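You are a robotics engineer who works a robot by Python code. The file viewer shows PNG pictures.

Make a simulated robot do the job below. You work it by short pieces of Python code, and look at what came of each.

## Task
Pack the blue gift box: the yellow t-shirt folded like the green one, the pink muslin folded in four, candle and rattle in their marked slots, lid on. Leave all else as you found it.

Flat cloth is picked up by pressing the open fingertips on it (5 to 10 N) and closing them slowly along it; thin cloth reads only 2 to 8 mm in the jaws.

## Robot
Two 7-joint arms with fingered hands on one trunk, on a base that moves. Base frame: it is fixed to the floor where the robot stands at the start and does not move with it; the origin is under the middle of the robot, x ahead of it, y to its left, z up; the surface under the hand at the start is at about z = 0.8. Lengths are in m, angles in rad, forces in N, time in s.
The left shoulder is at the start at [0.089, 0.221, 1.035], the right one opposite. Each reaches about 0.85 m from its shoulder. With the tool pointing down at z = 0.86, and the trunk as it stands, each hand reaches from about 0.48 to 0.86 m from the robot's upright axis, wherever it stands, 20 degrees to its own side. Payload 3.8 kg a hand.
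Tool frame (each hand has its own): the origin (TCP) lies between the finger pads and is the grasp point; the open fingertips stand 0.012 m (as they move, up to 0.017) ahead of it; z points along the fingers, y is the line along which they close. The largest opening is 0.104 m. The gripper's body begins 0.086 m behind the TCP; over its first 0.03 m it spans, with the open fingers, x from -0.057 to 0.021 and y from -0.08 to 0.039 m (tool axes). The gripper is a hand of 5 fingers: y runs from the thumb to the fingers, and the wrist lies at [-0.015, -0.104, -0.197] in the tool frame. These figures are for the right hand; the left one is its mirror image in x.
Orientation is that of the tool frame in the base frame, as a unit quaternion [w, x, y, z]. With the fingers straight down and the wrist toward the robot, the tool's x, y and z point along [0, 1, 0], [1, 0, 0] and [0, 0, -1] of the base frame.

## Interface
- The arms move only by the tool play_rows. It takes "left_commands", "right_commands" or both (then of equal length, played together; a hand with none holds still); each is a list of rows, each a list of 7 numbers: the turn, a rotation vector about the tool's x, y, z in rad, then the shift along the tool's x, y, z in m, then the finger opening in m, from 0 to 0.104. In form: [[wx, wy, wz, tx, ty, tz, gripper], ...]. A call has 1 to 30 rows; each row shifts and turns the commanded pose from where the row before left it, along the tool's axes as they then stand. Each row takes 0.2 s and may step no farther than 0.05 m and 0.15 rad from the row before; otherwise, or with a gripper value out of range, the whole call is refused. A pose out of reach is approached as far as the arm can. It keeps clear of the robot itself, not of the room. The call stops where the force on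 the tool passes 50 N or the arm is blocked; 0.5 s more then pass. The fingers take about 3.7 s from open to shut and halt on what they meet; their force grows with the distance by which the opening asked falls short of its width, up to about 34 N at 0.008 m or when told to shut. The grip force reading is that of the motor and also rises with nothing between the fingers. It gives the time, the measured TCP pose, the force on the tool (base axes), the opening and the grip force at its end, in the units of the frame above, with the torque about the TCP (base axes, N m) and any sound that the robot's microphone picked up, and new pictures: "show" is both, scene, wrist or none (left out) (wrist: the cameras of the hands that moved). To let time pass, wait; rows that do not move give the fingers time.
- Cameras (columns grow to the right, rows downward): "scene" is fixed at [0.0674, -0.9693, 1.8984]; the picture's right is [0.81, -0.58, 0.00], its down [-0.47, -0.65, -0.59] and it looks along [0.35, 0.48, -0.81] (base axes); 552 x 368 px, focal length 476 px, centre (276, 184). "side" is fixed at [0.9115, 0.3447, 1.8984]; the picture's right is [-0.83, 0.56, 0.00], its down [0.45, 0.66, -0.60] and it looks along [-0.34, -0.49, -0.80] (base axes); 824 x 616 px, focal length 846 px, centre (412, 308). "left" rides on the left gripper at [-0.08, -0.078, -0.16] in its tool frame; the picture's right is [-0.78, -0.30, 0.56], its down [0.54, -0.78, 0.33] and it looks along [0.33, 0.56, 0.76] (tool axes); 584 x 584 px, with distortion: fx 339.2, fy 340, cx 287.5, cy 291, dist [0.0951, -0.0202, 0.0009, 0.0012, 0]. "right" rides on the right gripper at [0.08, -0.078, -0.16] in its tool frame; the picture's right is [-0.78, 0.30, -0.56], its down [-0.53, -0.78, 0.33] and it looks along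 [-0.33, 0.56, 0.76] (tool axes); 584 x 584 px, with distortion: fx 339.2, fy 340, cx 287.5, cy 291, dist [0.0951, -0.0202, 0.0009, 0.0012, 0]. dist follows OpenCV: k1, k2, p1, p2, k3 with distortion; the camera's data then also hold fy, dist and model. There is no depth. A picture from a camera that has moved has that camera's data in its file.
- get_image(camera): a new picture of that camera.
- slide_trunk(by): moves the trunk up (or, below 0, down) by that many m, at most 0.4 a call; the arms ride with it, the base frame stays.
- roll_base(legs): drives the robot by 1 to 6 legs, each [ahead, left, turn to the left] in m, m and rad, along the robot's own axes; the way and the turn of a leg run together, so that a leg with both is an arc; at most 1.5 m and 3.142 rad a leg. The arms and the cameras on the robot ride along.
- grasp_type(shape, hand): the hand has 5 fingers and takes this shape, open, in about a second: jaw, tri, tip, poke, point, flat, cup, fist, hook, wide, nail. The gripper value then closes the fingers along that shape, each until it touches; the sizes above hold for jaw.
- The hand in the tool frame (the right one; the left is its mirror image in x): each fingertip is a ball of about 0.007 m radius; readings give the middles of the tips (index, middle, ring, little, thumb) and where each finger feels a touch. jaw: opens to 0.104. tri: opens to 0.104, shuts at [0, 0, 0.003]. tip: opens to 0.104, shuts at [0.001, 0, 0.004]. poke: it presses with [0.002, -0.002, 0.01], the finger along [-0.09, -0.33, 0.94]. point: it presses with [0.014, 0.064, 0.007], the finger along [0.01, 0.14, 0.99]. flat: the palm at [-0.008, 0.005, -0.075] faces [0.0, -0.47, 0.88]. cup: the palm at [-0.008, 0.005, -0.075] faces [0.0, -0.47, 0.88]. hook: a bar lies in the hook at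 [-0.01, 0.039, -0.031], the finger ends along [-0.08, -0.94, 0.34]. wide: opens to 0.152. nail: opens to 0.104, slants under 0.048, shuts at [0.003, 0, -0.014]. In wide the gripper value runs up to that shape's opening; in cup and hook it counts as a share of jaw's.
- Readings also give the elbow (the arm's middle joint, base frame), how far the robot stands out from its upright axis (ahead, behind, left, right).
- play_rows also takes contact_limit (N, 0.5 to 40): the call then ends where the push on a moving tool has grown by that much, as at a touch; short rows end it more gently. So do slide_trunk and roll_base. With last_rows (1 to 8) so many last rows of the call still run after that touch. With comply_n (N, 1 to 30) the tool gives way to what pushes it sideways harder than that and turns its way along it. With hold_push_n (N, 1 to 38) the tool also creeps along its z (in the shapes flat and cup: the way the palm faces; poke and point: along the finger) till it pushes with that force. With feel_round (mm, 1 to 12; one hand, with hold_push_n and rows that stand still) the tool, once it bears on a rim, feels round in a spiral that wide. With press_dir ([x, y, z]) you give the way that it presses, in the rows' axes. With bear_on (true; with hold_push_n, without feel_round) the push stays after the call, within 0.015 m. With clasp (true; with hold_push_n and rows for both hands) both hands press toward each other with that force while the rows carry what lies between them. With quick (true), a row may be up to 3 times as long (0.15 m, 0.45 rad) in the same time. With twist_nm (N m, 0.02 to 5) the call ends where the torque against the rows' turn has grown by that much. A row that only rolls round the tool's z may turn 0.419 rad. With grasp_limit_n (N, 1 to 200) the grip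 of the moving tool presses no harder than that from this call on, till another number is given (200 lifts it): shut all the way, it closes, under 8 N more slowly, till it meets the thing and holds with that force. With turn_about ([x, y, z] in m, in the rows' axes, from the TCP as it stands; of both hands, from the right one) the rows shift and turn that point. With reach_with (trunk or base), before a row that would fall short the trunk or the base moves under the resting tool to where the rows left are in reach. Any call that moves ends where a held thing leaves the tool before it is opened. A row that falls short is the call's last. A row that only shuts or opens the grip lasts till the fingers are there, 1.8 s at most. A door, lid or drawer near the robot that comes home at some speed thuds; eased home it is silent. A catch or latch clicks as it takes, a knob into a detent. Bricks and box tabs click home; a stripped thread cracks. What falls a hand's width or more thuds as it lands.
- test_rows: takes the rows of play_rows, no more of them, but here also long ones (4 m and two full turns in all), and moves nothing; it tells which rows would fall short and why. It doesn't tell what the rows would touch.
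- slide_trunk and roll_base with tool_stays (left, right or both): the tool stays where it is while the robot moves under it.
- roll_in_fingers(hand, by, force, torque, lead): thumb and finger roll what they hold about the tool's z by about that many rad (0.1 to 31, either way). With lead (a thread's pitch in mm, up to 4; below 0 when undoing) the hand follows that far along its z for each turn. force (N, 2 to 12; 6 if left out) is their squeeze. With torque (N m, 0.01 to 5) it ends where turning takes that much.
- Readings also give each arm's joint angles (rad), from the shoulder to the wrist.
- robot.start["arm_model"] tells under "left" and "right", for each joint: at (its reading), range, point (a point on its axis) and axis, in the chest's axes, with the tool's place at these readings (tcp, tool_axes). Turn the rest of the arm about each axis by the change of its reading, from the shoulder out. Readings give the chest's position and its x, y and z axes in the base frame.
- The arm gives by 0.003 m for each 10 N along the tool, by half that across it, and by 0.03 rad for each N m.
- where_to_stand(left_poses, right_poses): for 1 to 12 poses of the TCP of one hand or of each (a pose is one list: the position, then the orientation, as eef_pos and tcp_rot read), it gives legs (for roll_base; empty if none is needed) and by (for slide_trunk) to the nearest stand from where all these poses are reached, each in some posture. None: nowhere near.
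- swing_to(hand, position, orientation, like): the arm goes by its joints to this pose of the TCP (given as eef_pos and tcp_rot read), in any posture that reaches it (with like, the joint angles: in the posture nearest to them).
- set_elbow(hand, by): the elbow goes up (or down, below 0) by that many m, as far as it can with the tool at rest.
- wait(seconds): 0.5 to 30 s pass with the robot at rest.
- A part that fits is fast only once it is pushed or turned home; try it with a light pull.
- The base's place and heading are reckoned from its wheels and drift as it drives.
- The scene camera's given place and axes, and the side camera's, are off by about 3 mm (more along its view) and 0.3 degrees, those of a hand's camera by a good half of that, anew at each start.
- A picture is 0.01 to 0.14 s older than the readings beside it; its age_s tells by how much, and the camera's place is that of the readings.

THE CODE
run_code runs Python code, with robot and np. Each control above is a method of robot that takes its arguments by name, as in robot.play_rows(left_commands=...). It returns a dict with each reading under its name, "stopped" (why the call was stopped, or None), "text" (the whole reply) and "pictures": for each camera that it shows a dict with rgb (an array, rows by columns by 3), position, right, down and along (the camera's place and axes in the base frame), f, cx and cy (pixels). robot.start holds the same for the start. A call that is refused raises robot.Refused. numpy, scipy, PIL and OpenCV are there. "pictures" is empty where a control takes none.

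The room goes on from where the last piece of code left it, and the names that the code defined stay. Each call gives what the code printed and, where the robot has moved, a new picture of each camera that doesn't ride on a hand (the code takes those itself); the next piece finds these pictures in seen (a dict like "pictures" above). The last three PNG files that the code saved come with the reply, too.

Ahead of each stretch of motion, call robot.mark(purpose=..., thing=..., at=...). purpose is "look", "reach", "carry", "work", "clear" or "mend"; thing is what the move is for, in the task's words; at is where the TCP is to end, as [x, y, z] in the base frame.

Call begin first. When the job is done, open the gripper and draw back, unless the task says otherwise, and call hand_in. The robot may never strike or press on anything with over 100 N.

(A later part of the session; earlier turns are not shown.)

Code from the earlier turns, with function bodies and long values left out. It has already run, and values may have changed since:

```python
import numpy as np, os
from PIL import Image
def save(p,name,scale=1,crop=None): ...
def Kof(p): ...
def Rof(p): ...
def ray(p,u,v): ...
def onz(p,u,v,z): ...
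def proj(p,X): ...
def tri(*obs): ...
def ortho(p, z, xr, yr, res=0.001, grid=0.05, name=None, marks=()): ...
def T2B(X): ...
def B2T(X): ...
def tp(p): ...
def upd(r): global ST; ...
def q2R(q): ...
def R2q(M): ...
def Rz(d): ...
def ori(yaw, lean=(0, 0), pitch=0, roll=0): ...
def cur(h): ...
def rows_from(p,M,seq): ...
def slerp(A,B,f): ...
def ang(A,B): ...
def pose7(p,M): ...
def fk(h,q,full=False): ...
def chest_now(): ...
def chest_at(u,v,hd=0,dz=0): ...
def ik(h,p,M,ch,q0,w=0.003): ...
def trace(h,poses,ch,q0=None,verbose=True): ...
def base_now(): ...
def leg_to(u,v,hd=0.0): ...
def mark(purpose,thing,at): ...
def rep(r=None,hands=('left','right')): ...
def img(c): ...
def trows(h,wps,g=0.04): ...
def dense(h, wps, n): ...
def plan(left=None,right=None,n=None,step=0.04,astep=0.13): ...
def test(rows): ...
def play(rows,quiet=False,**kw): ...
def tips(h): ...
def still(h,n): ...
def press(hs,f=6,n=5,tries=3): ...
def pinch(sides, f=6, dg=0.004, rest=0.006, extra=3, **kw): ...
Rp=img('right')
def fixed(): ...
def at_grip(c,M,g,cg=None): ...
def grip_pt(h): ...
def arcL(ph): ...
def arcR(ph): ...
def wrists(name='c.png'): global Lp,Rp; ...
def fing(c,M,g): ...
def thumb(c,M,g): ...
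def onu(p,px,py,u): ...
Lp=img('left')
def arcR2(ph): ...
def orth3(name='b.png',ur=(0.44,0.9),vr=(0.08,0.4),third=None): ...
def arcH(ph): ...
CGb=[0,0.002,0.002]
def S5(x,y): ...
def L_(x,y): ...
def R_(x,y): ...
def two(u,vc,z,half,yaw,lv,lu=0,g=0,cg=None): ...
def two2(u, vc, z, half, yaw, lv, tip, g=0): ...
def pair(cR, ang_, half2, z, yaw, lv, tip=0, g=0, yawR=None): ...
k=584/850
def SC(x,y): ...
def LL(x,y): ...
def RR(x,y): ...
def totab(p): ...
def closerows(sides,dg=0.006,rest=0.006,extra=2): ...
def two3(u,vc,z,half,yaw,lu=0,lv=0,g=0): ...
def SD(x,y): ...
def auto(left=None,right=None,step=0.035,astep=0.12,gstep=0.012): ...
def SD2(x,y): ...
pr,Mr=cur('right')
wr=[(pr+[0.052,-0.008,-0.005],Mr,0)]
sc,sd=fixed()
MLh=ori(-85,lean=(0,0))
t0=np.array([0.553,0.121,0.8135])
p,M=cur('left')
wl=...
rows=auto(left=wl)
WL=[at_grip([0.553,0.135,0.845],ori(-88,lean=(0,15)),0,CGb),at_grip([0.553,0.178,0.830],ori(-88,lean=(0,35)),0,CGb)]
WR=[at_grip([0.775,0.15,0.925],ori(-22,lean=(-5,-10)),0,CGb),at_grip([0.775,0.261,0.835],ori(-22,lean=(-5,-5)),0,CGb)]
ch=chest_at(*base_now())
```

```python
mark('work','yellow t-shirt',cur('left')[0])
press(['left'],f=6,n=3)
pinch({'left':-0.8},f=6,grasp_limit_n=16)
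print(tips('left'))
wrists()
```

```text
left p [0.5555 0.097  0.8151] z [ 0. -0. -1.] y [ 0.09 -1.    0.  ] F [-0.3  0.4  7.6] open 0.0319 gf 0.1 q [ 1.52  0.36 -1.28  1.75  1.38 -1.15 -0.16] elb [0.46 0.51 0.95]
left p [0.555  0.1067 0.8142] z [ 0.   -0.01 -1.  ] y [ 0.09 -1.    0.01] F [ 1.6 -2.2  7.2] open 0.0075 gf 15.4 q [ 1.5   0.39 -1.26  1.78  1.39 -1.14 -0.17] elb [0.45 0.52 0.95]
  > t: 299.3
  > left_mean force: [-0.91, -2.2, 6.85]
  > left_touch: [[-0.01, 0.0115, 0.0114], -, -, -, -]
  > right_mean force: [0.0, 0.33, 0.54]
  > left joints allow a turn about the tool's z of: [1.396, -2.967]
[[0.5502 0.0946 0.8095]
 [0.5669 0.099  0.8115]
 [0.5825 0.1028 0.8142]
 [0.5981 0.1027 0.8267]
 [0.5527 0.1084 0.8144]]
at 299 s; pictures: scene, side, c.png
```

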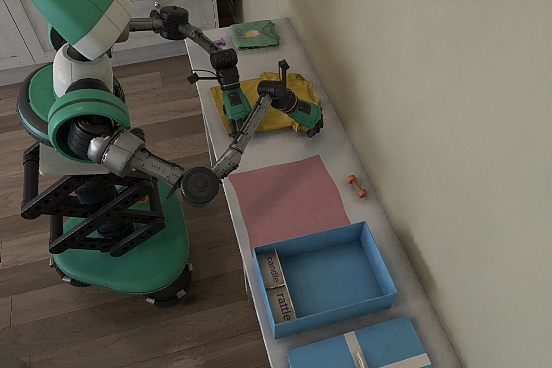

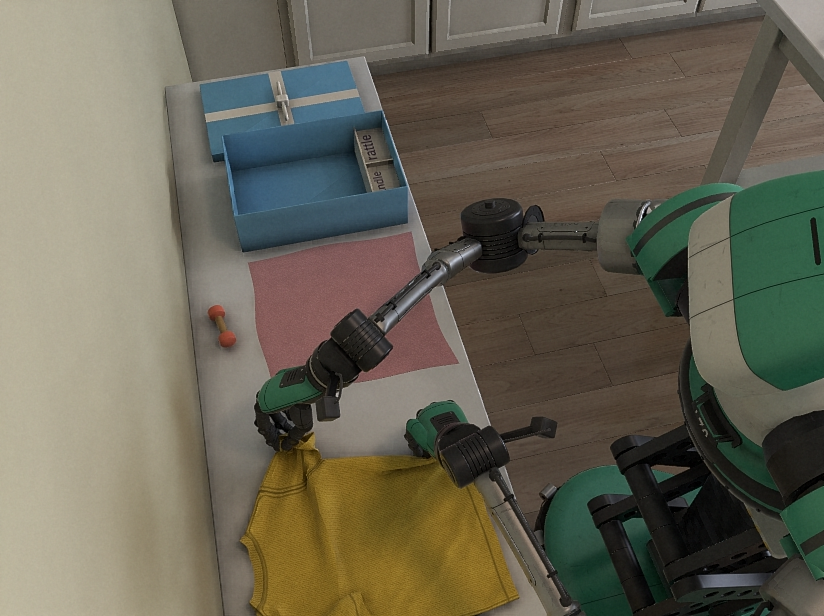

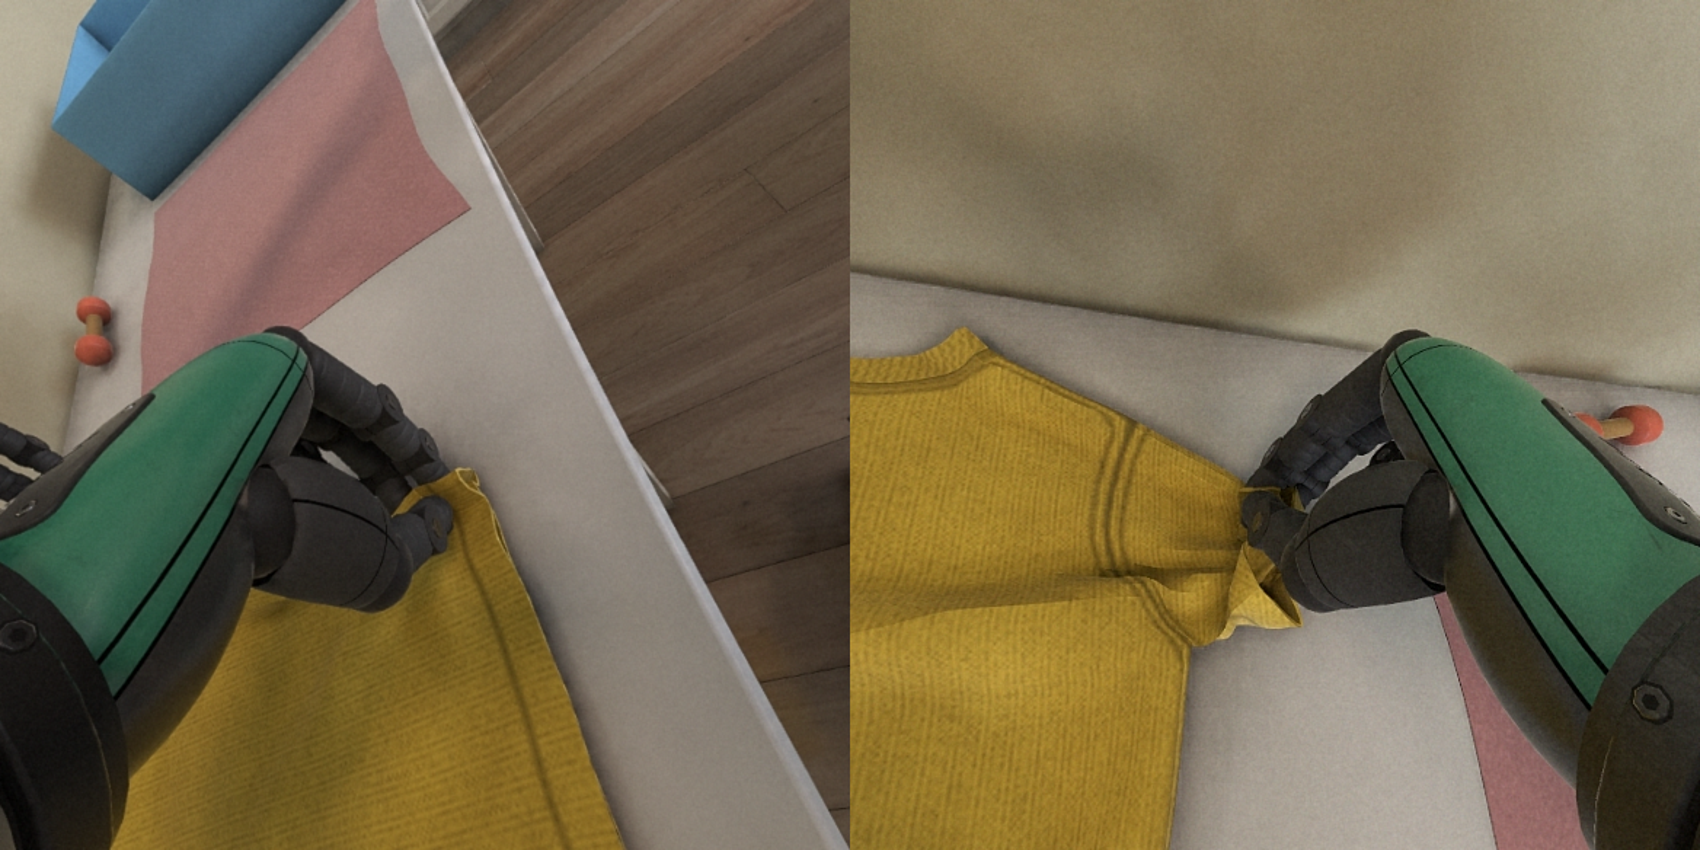

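```python
print(onz(img('side'),519,597,0.805))
WL=[at_grip([0.553,0.122,0.842],ori(-88,lean=(0,12)),0,CGb),at_grip([0.553,0.145,0.843],ori(-88,lean=(0,25)),0,CGb),at_grip([0.553,0.163,0.832],ori(-88,lean=(0,38)),0,CGb)]
WR=[at_grip([0.772,0.105,0.91],ori(-22,lean=(-5,-12)),0,CGb),at_grip([0.772,0.19,0.915],ori(-22,lean=(-5,-8)),0,CGb),at_grip([0.772,0.252,0.845],ori(-22,lean=(-5,-5)),0,CGb)]
rows=auto(left=WL,right=WR,step=0.025)
if test(rows):
    mark('work','yellow t-shirt',WR[-1][0])
    play(rows)
    wrists(); sc,sd=fixed()
    save(sd,'a.png',2.5,(170,330,530,616)); save(sc,'b.png',6,(170,30,350,170))
```

```text
[0.5181 0.329  0.805 ]
rows 12 | every row is in reach
left p [0.5532 0.1667 0.8284] z [-0.   -0.61 -0.79] y [ 0.03 -0.79  0.61] F [ 0.4  0.3 -0.3] open 0.0032 gf 16.5 q [ 0.99  0.74 -0.9   1.94  1.93 -0.77 -0.92] elb [0.35 0.62 0.87]
right p [0.7701 0.2524 0.8467] z [ 0.09  0.09 -0.99] y [ 0.92 -0.38  0.06] F [-0.   0.1  0.2] open 0.0049 gf 24.9 q [ 1.58  0.07 -1.18  1.24  0.51 -1.58  1.38] elb [ 0.46 -0.    0.97]
  > t: 302.8
  > left joints allow a turn about the tool's z of: [1.047, -0.349]
  > right joints allow a turn about the tool's z of: [0.698, -2.094]
at 303 s; pictures: scene, side, c.png, a.png, b.png
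```

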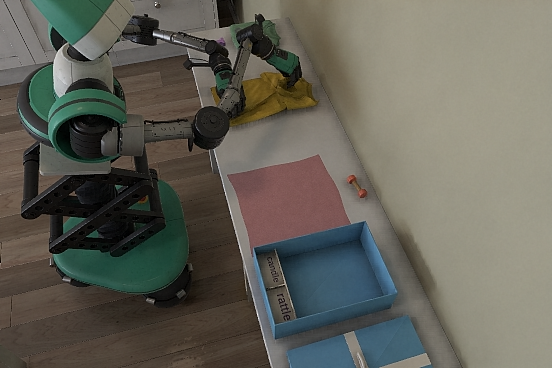

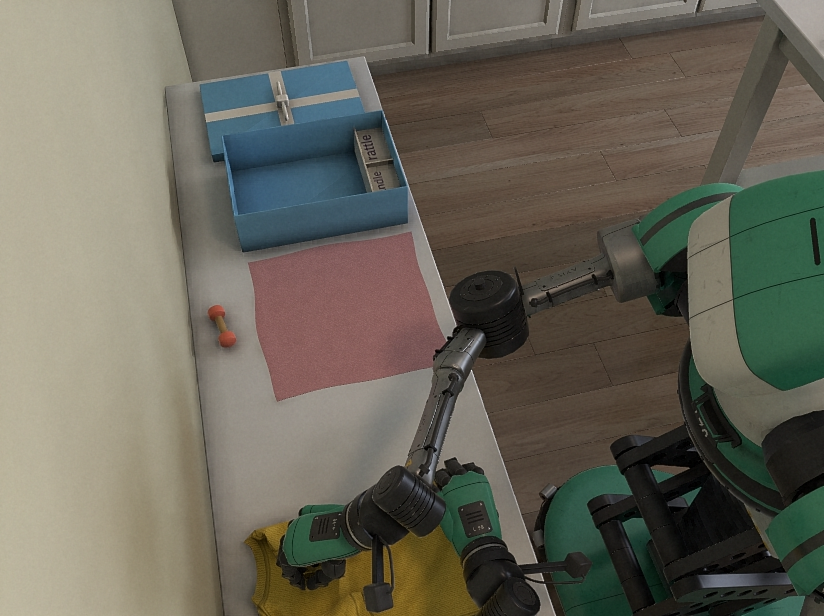

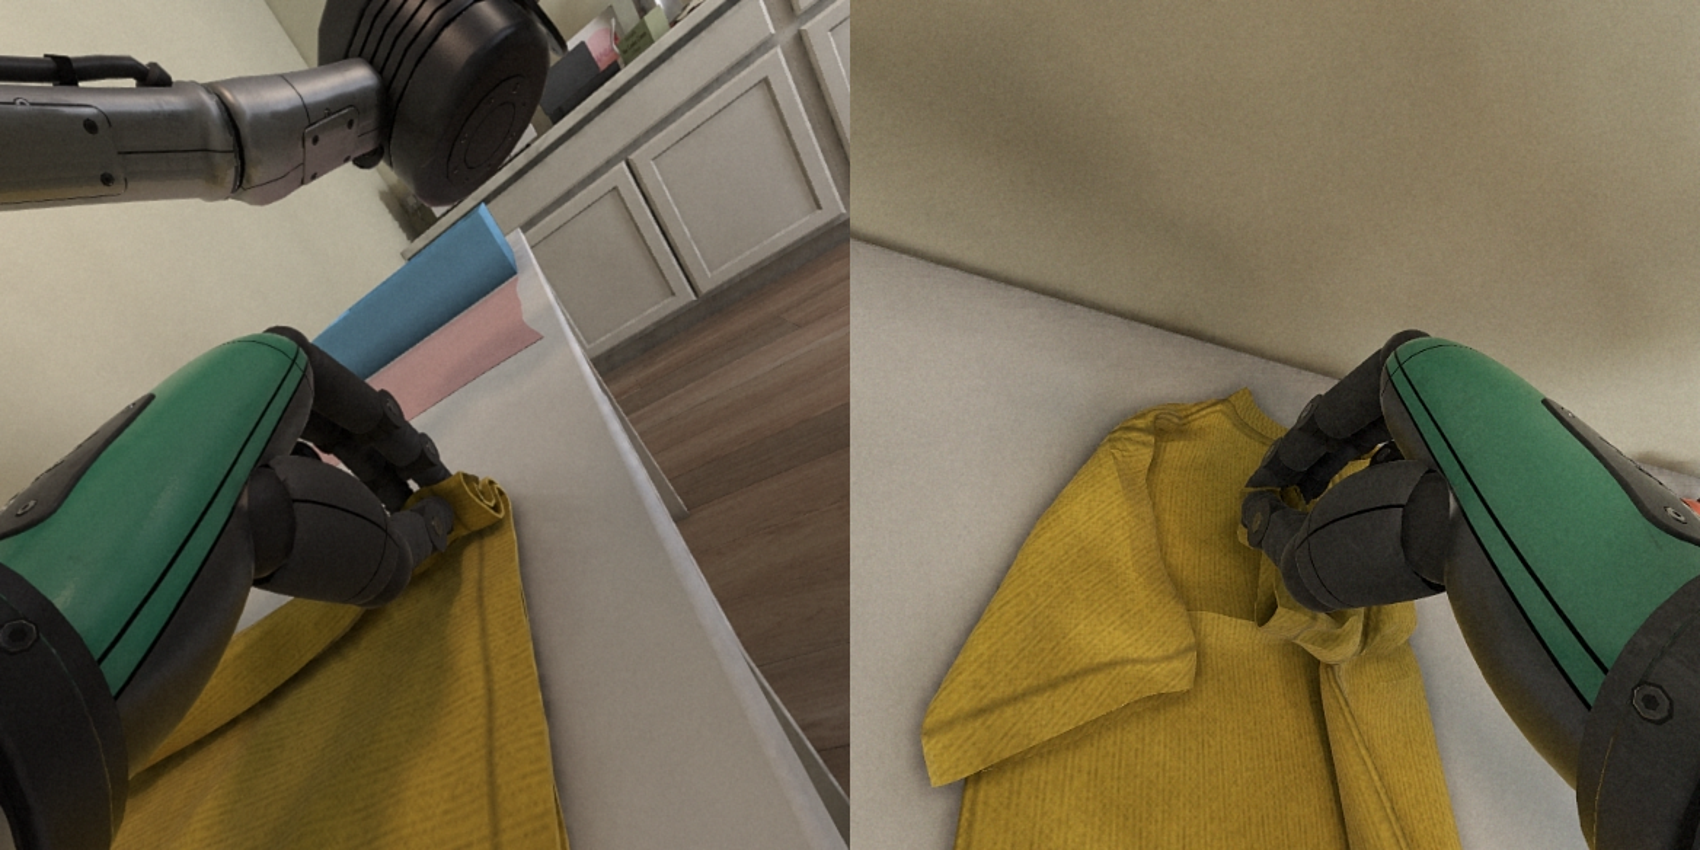

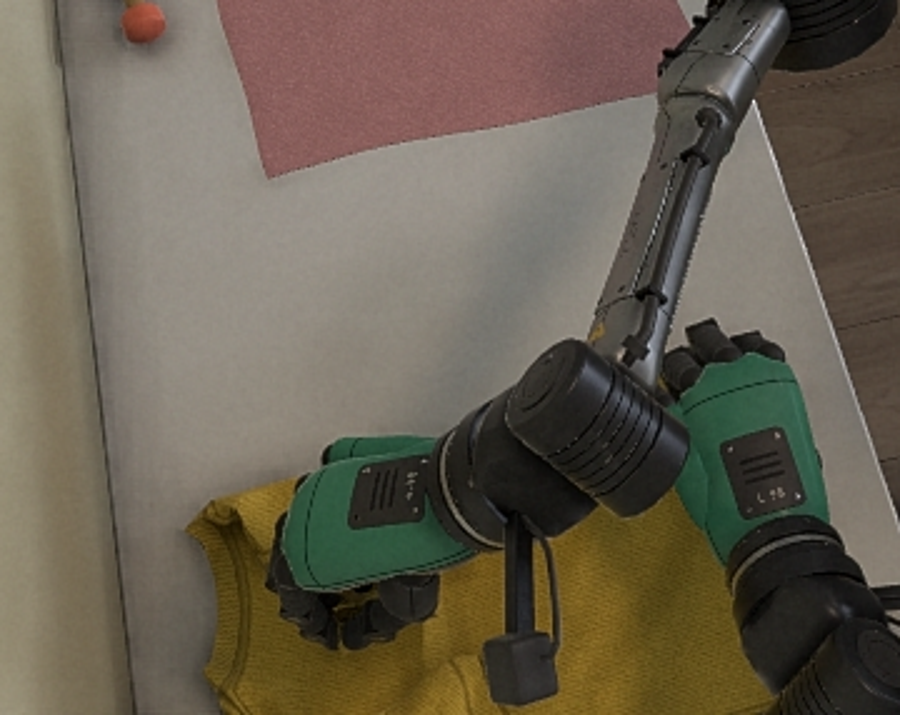

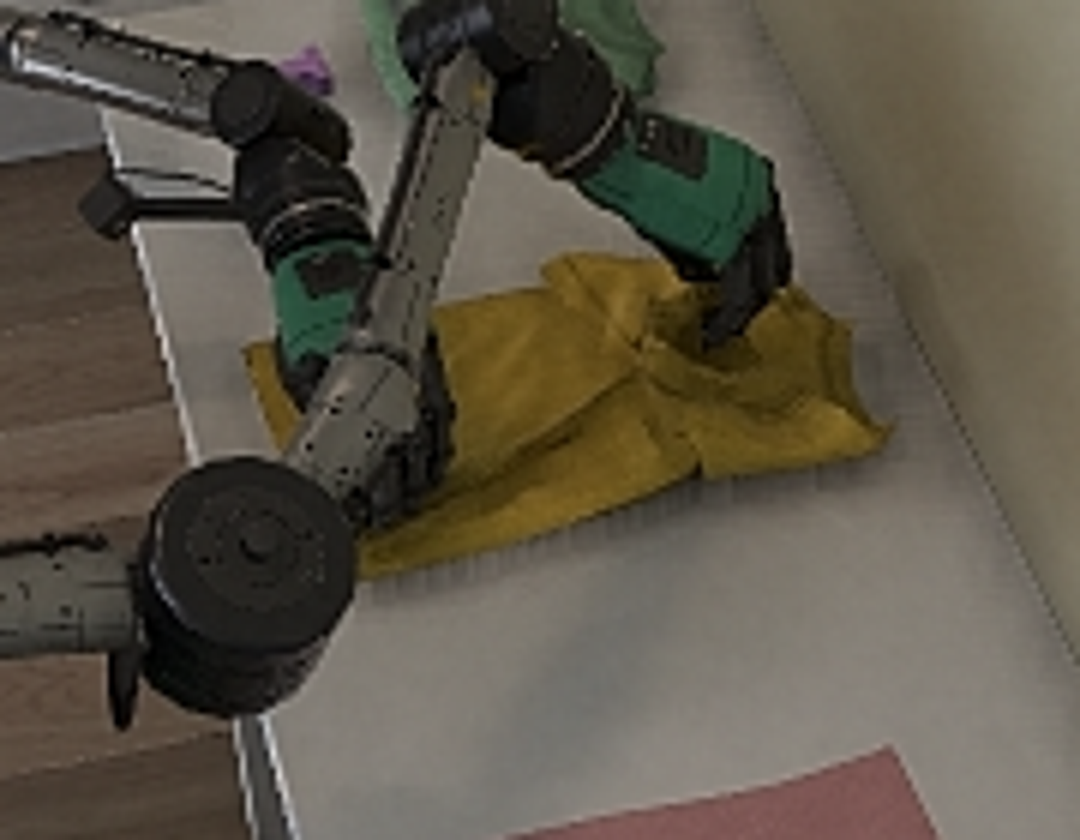

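```python
def SC6(x,y): return (sc,170+x/6,30+y/6)
for xy in [(880,452),(790,468),(700,480),(600,518),(480,560),(365,583)]: print('fold',onz(*SC6(*xy),0.808))
for xy in [(246,347),(440,308),(545,290)]: print('left',onz(*SC6(*xy),0.805))
print('collar',onz(*SD(185,527),0.808),onz(*SD(205,675),0.808), onz(*SD(212,502),0.815),onz(*SD(300,480),0.815))
ims=[ortho(p,0.808,(0.47,0.89),(0.03,0.41),0.0007) for p in (sc,Lp,Rp)]
Image.fromarray(np.hstack(ims)).save('a.png')
```

```text
fold [0.8262 0.1557 0.808 ]
fold [0.7758 0.1572 0.808 ]
fold [0.7266 0.1617 0.808 ]
fold [0.6677 0.1489 0.808 ]
fold [0.5992 0.1365 0.808 ]
fold [0.5377 0.1367 0.808 ]
left [0.5129 0.3331 0.805 ]
left [0.6247 0.3351 0.805 ]
left [0.6856 0.3337 0.805 ]
collar [0.8506 0.1693 0.808 ] [0.8509 0.25   0.808 ] [0.8342 0.162  0.815 ] [0.7866 0.1613 0.815 ]
at 303 s; pictures: a.png
```

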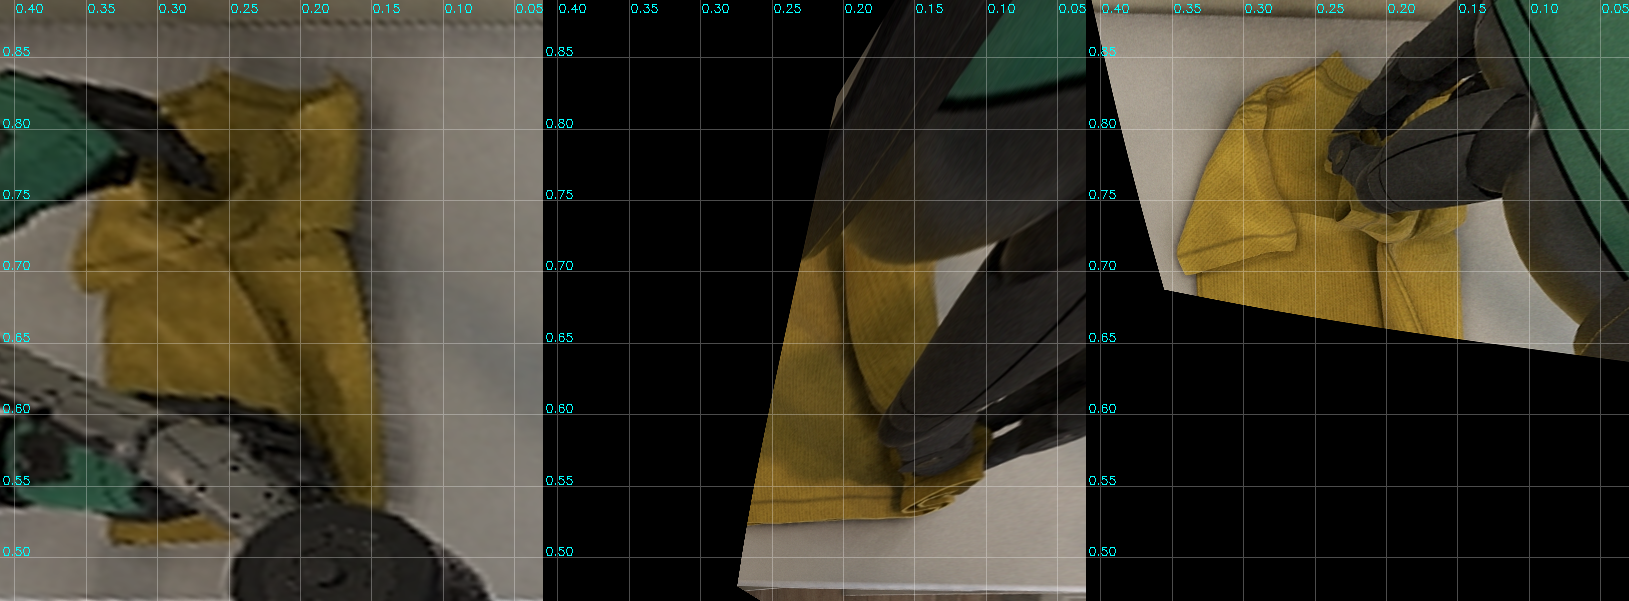

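```python
pL,ML=cur('left'); th=tips('left')[4]; print(th)
pR,MR=cur('right')
wl=[thumb(th+[0,0.004,-0.004],ML,0.0),thumb(th+[0,0.006,-0.004],ML,0.034),thumb(th+[0,0.04,-0.002],ML,0.036),thumb(th+[0.005,0.085,0.045],ori(-75,lean=(0,20)),0.036)]
wr=[at_grip([0.774,0.246,0.828],MR,0,CGb),at_grip([0.774,0.246,0.828],MR,0.03,CGb),at_grip([0.768,0.25,0.858],MR,0.032,CGb),at_grip([0.75,0.20,0.905],ori(10,lean=(-5,-8)),0.034,CGb)]
rows=auto(left=wl,right=wr,step=0.025)
if test(rows):
    mark('clear','yellow t-shirt',wr[-1][0])
    play(rows)
    wrists(); sc,sd=fixed()
    save(sd,'a.png',2.5,(170,330,530,616)); save(sc,'b.png',6,(170,30,350,170))
```

```text
[0.551  0.1682 0.8275]
rows 10 | every row is in reach
left p [0.5628 0.2315 0.8844] z [ 0.   -0.34 -0.94] y [ 0.27 -0.91  0.33] F [ 0.1  0.1 -0.2] open 0.0348 gf 0.0 q [ 1.29  0.93 -0.94  2.09  1.7  -0.94 -0.3 ] elb [0.36 0.66 0.94]
right p [0.7477 0.1991 0.9074] z [ 0.08  0.14 -0.99] y [0.98 0.17 0.11] F [0.1 0.5 0.5] open 0.0342 gf 0.1 q [ 1.55  0.42 -1.03  1.59  0.81 -1.37  0.83] elb [ 0.45 -0.11  0.97]
  > t: 305.3
  > left joints allow a turn about the tool's z of: [2.618, -3.142]
  > right joints allow a turn about the tool's z of: [1.745, -1.745]
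at 305 s; pictures: scene, side, c.png, a.png, b.png
```

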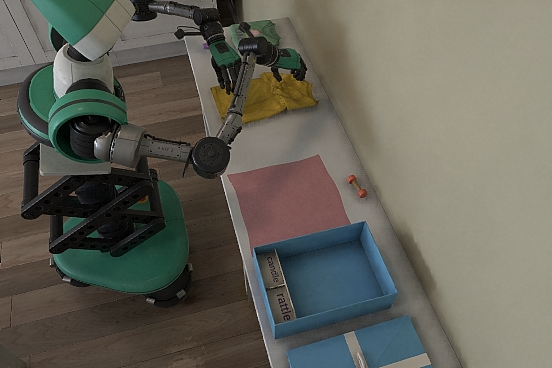

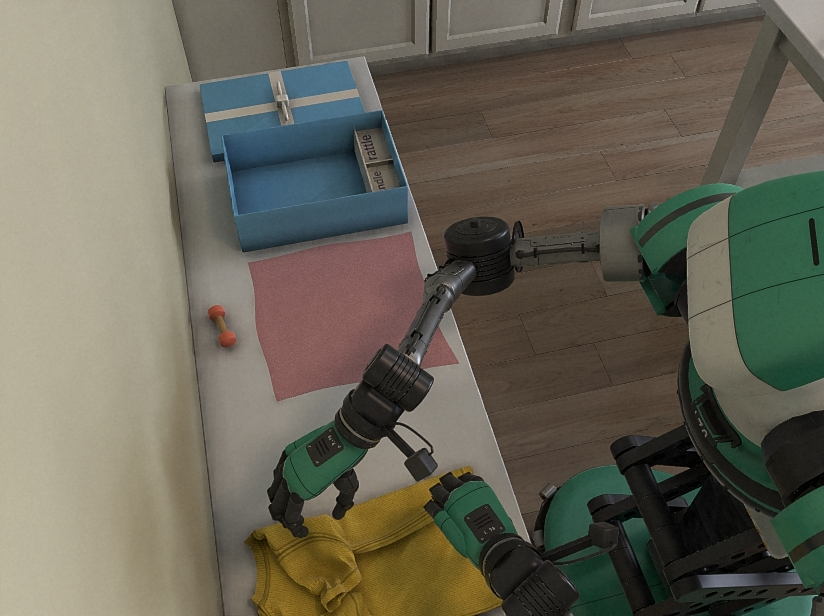

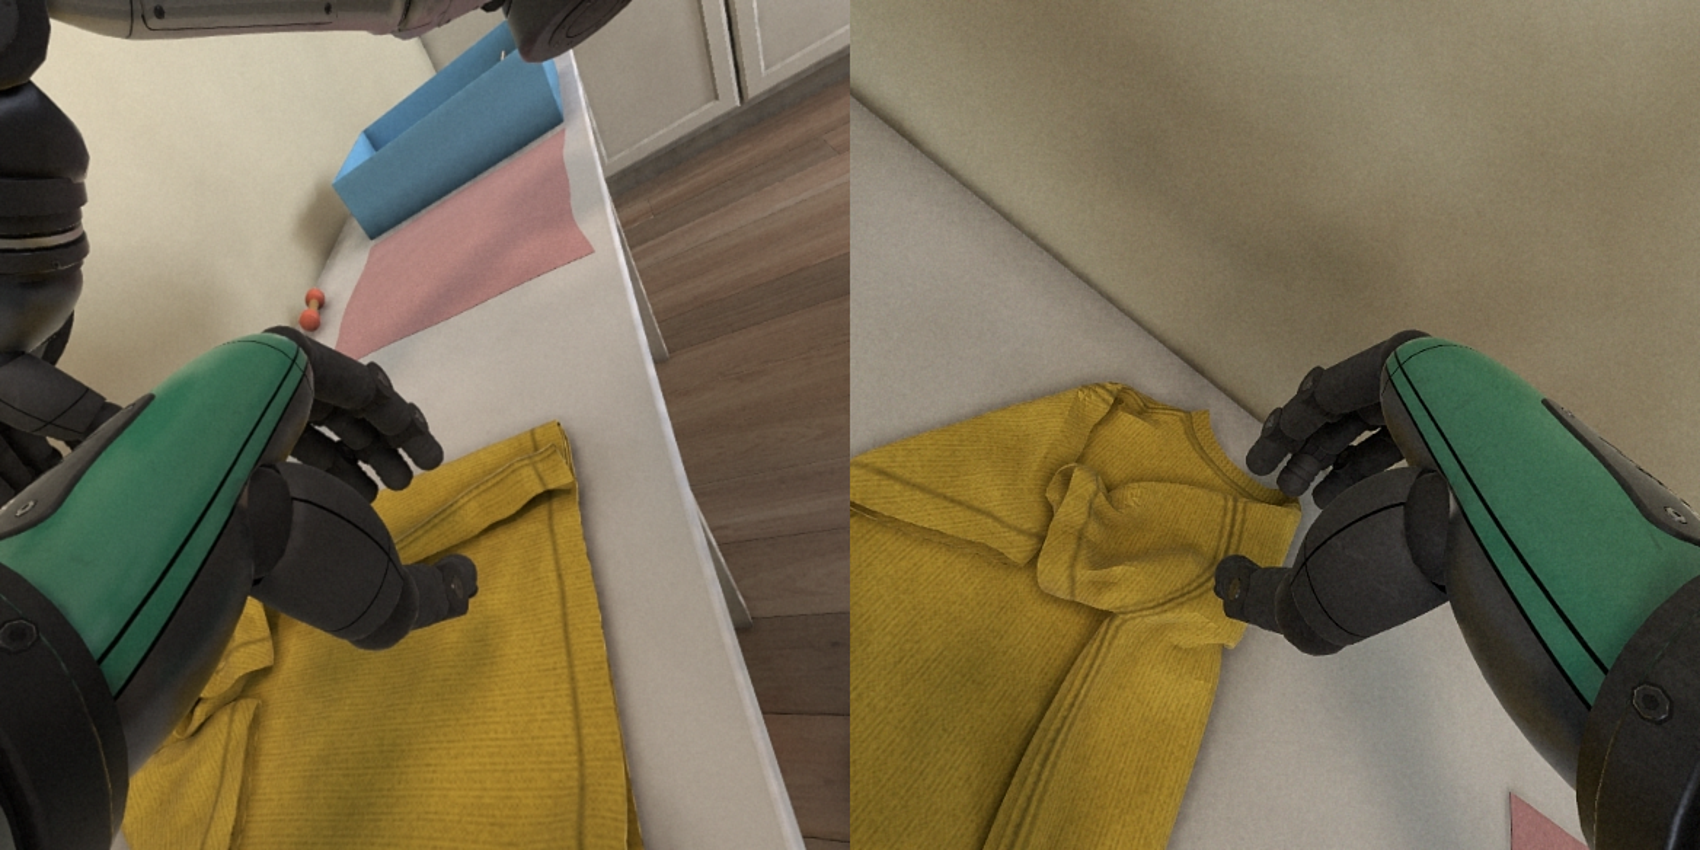

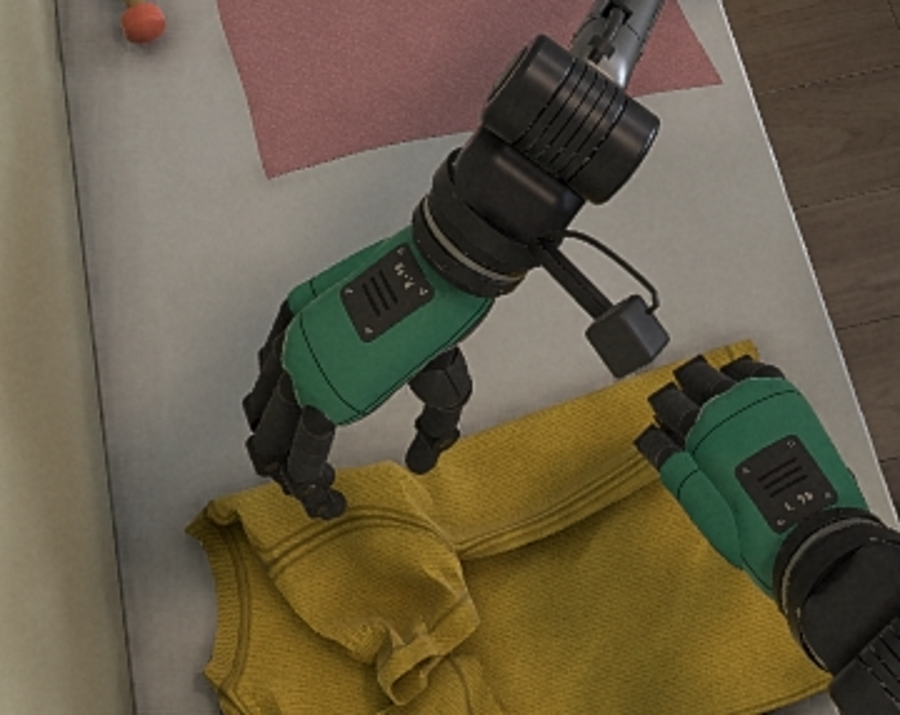

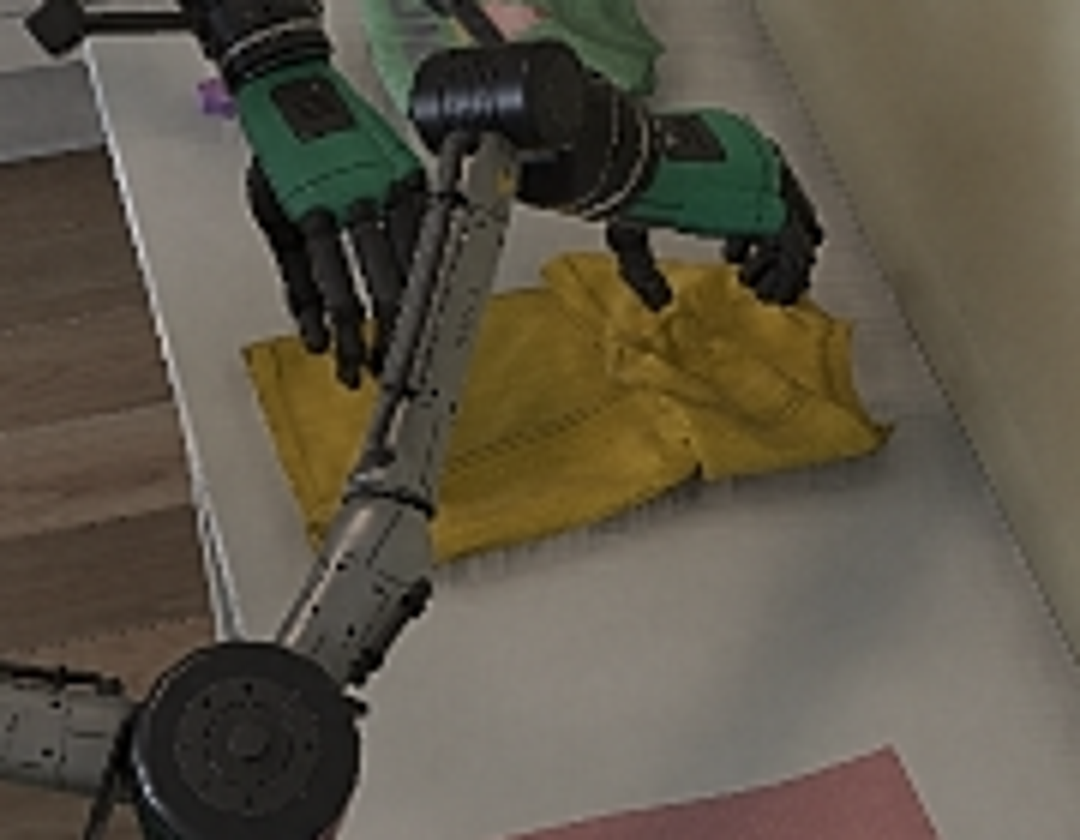

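```python
ims=[ortho(p,0.808,(0.47,0.89),(0.03,0.41),0.0006) for p in (sd,Lp,Rp)]
Image.fromarray(np.hstack(ims)).save('a.png')
print(onz(*SC6(243,348),0.805))
```

```text
[0.5111 0.3327 0.805 ]
at 305 s; pictures: a.png
```

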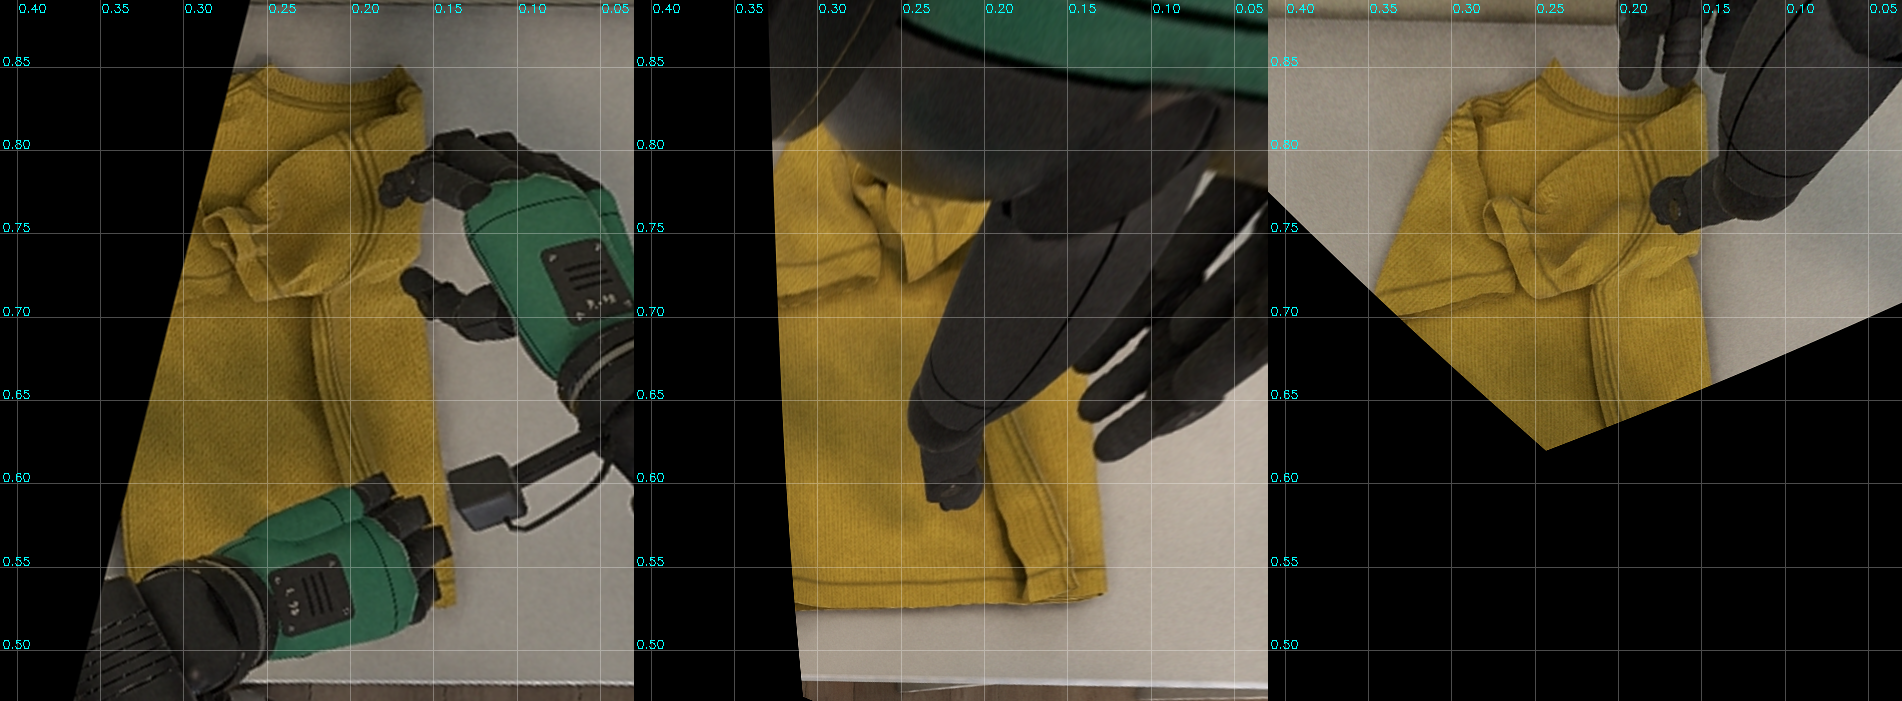

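```python
MLs=ori(-18,pitch=0)
tL=np.array([0.693,0.310,0.8155])
wl=[at_grip([0.62,0.33,0.895],ori(-50,lean=(0,12)),0.036,CGb),thumb(tL+[0.0,0.005,0.04],MLs,0.036),thumb(tL,MLs,0.036)]
wr=[at_grip([0.68,0.11,0.91],ori(40,lean=(-3,-8)),0.034,CGb),at_grip([0.60,0.10,0.90],ori(70,lean=(0,-8)),0.032,CGb),at_grip([0.575,0.11,0.895],ori(78,lean=(0,-8)),0.032,CGb)]
rows=auto(left=wl,right=wr)
if test(rows):
    mark('reach','yellow t-shirt',wl[-1][0])
    play(rows); print(tips('left'))
    wrists()
```

```text
rows 11 | every row is in reach
left p [0.7177 0.3009 0.819 ] z [ 0.  0. -1.] y [ 0.95 -0.31  0.  ] F [-0.1  0.5  1.7] open 0.0348 gf 0.1 q [ 1.49  0.69 -1.17  1.74  0.92 -1.26  0.68] elb [0.42 0.6  0.96]
right p [0.5739 0.1078 0.8976] z [-0.    0.13 -0.99] y [0.21 0.97 0.13] F [-0.   0.3  0.6] open 0.0325 gf 0.0 q [ 1.26  0.92 -0.74  1.98  1.76 -1.33 -0.47] elb [ 0.35 -0.23  0.95]
  > t: 308.0
  > left joints allow a turn about the tool's z of: [1.92, -2.443]
  > right joints allow a turn about the tool's z of: [3.665, -2.618]
[[0.7398 0.2877 0.8146]
 [0.744  0.3037 0.8156]
 [0.7499 0.3188 0.8192]
 [0.7574 0.3326 0.8316]
 [0.6924 0.3083 0.8162]]
at 308 s; pictures: scene, side, c.png
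```

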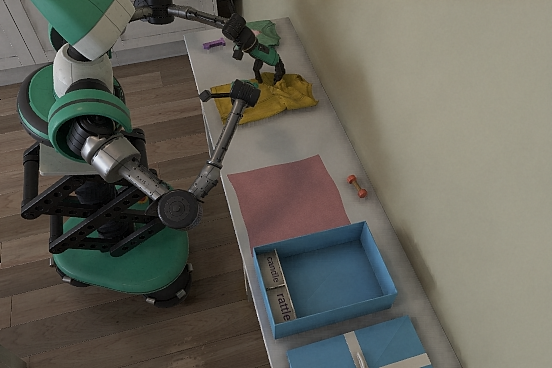

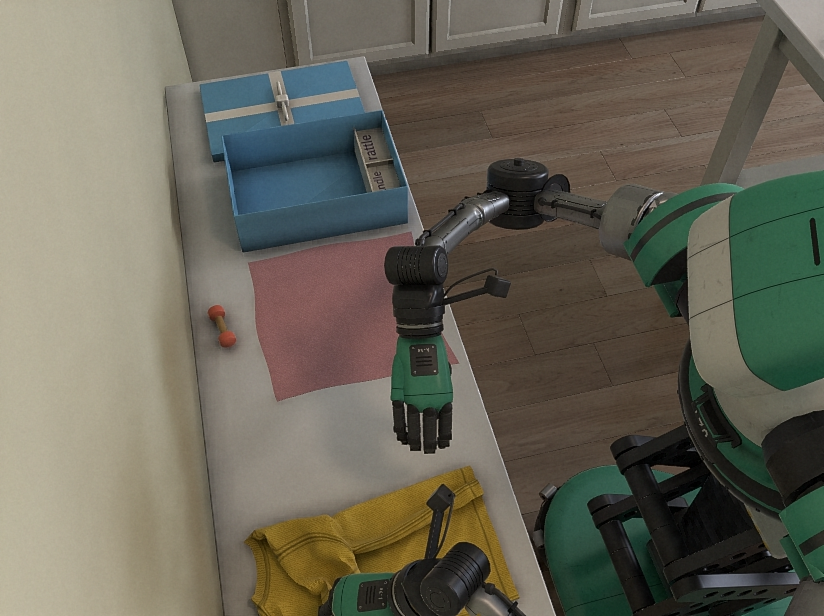

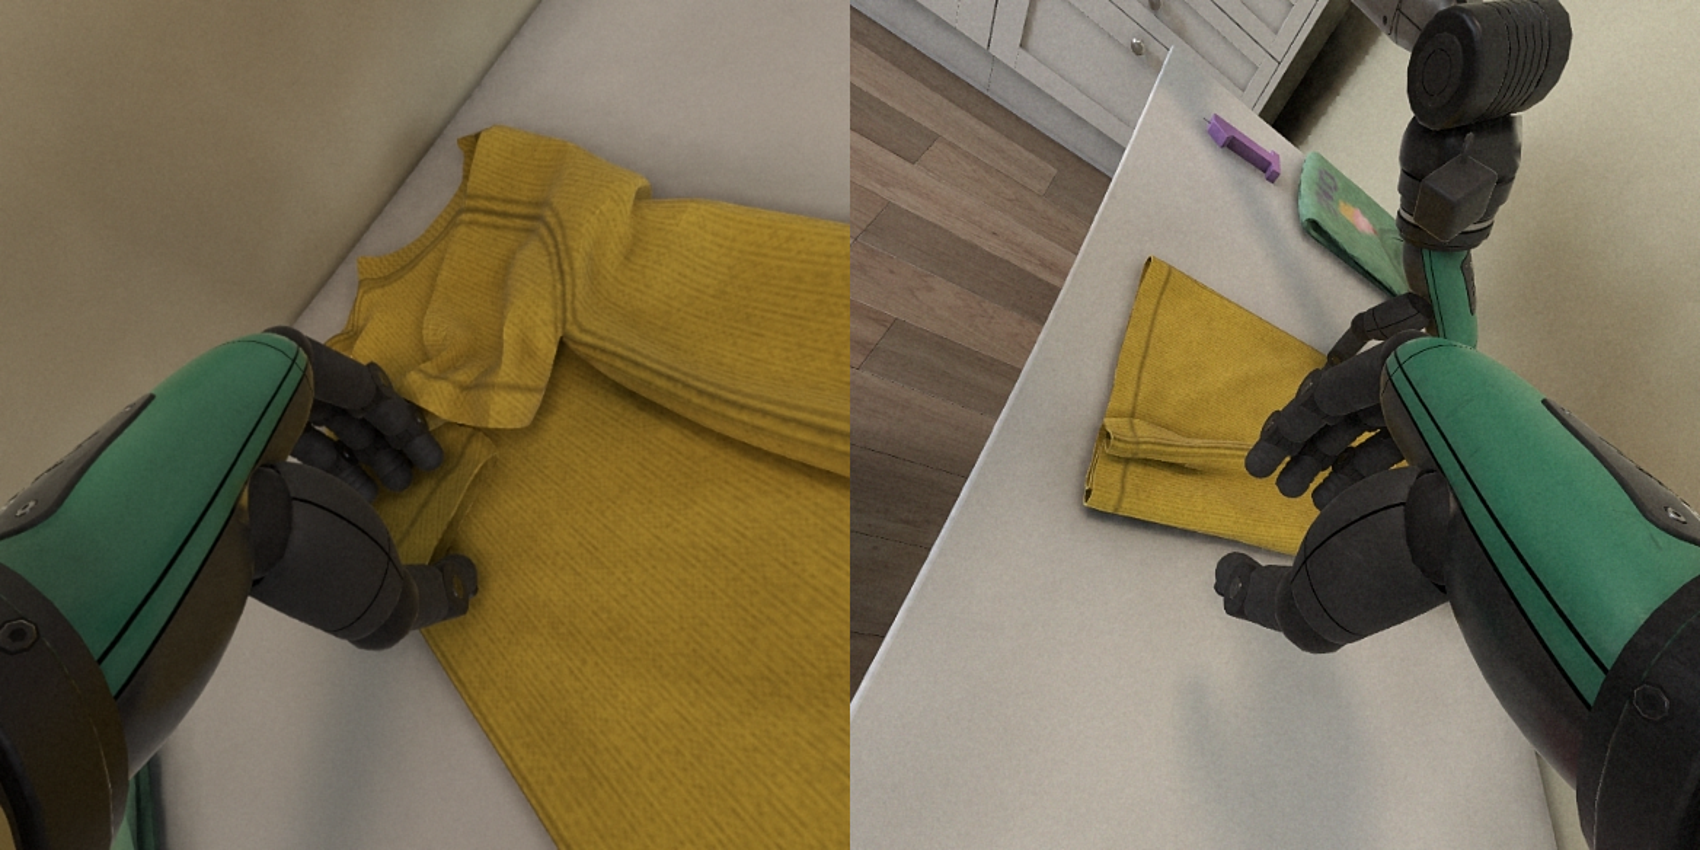

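```python
rows=closerows({'left':0.8},dg=0.005,extra=3)
rows['left_commands'][0][5]=0.0005
mark('work','yellow t-shirt',cur('left')[0])
play(rows,grasp_limit_n=14)
print(tips('left'))
wrists()
```

```text
left p [0.729  0.2967 0.8182] z [ 0.  0. -1.] y [ 0.95 -0.32  0.  ] F [-0.5 -0.3  1.5] open 0.0104 gf 14.1 q [ 1.5   0.66 -1.17  1.68  0.92 -1.25  0.66] elb [0.43 0.59 0.96]
  > t: 310.9
  > left_mean force: [-0.54, 0.19, 1.42]
  > right_mean force: [0.08, 0.22, 0.39]
  > left joints allow a turn about the tool's z of: [1.745, -2.269]
[[0.7389 0.2871 0.8155]
 [0.7429 0.3039 0.8151]
 [0.7443 0.3193 0.8181]
 [0.7522 0.3339 0.8297]
 [0.7257 0.297  0.8175]]
at 311 s; pictures: scene, side, c.png
```

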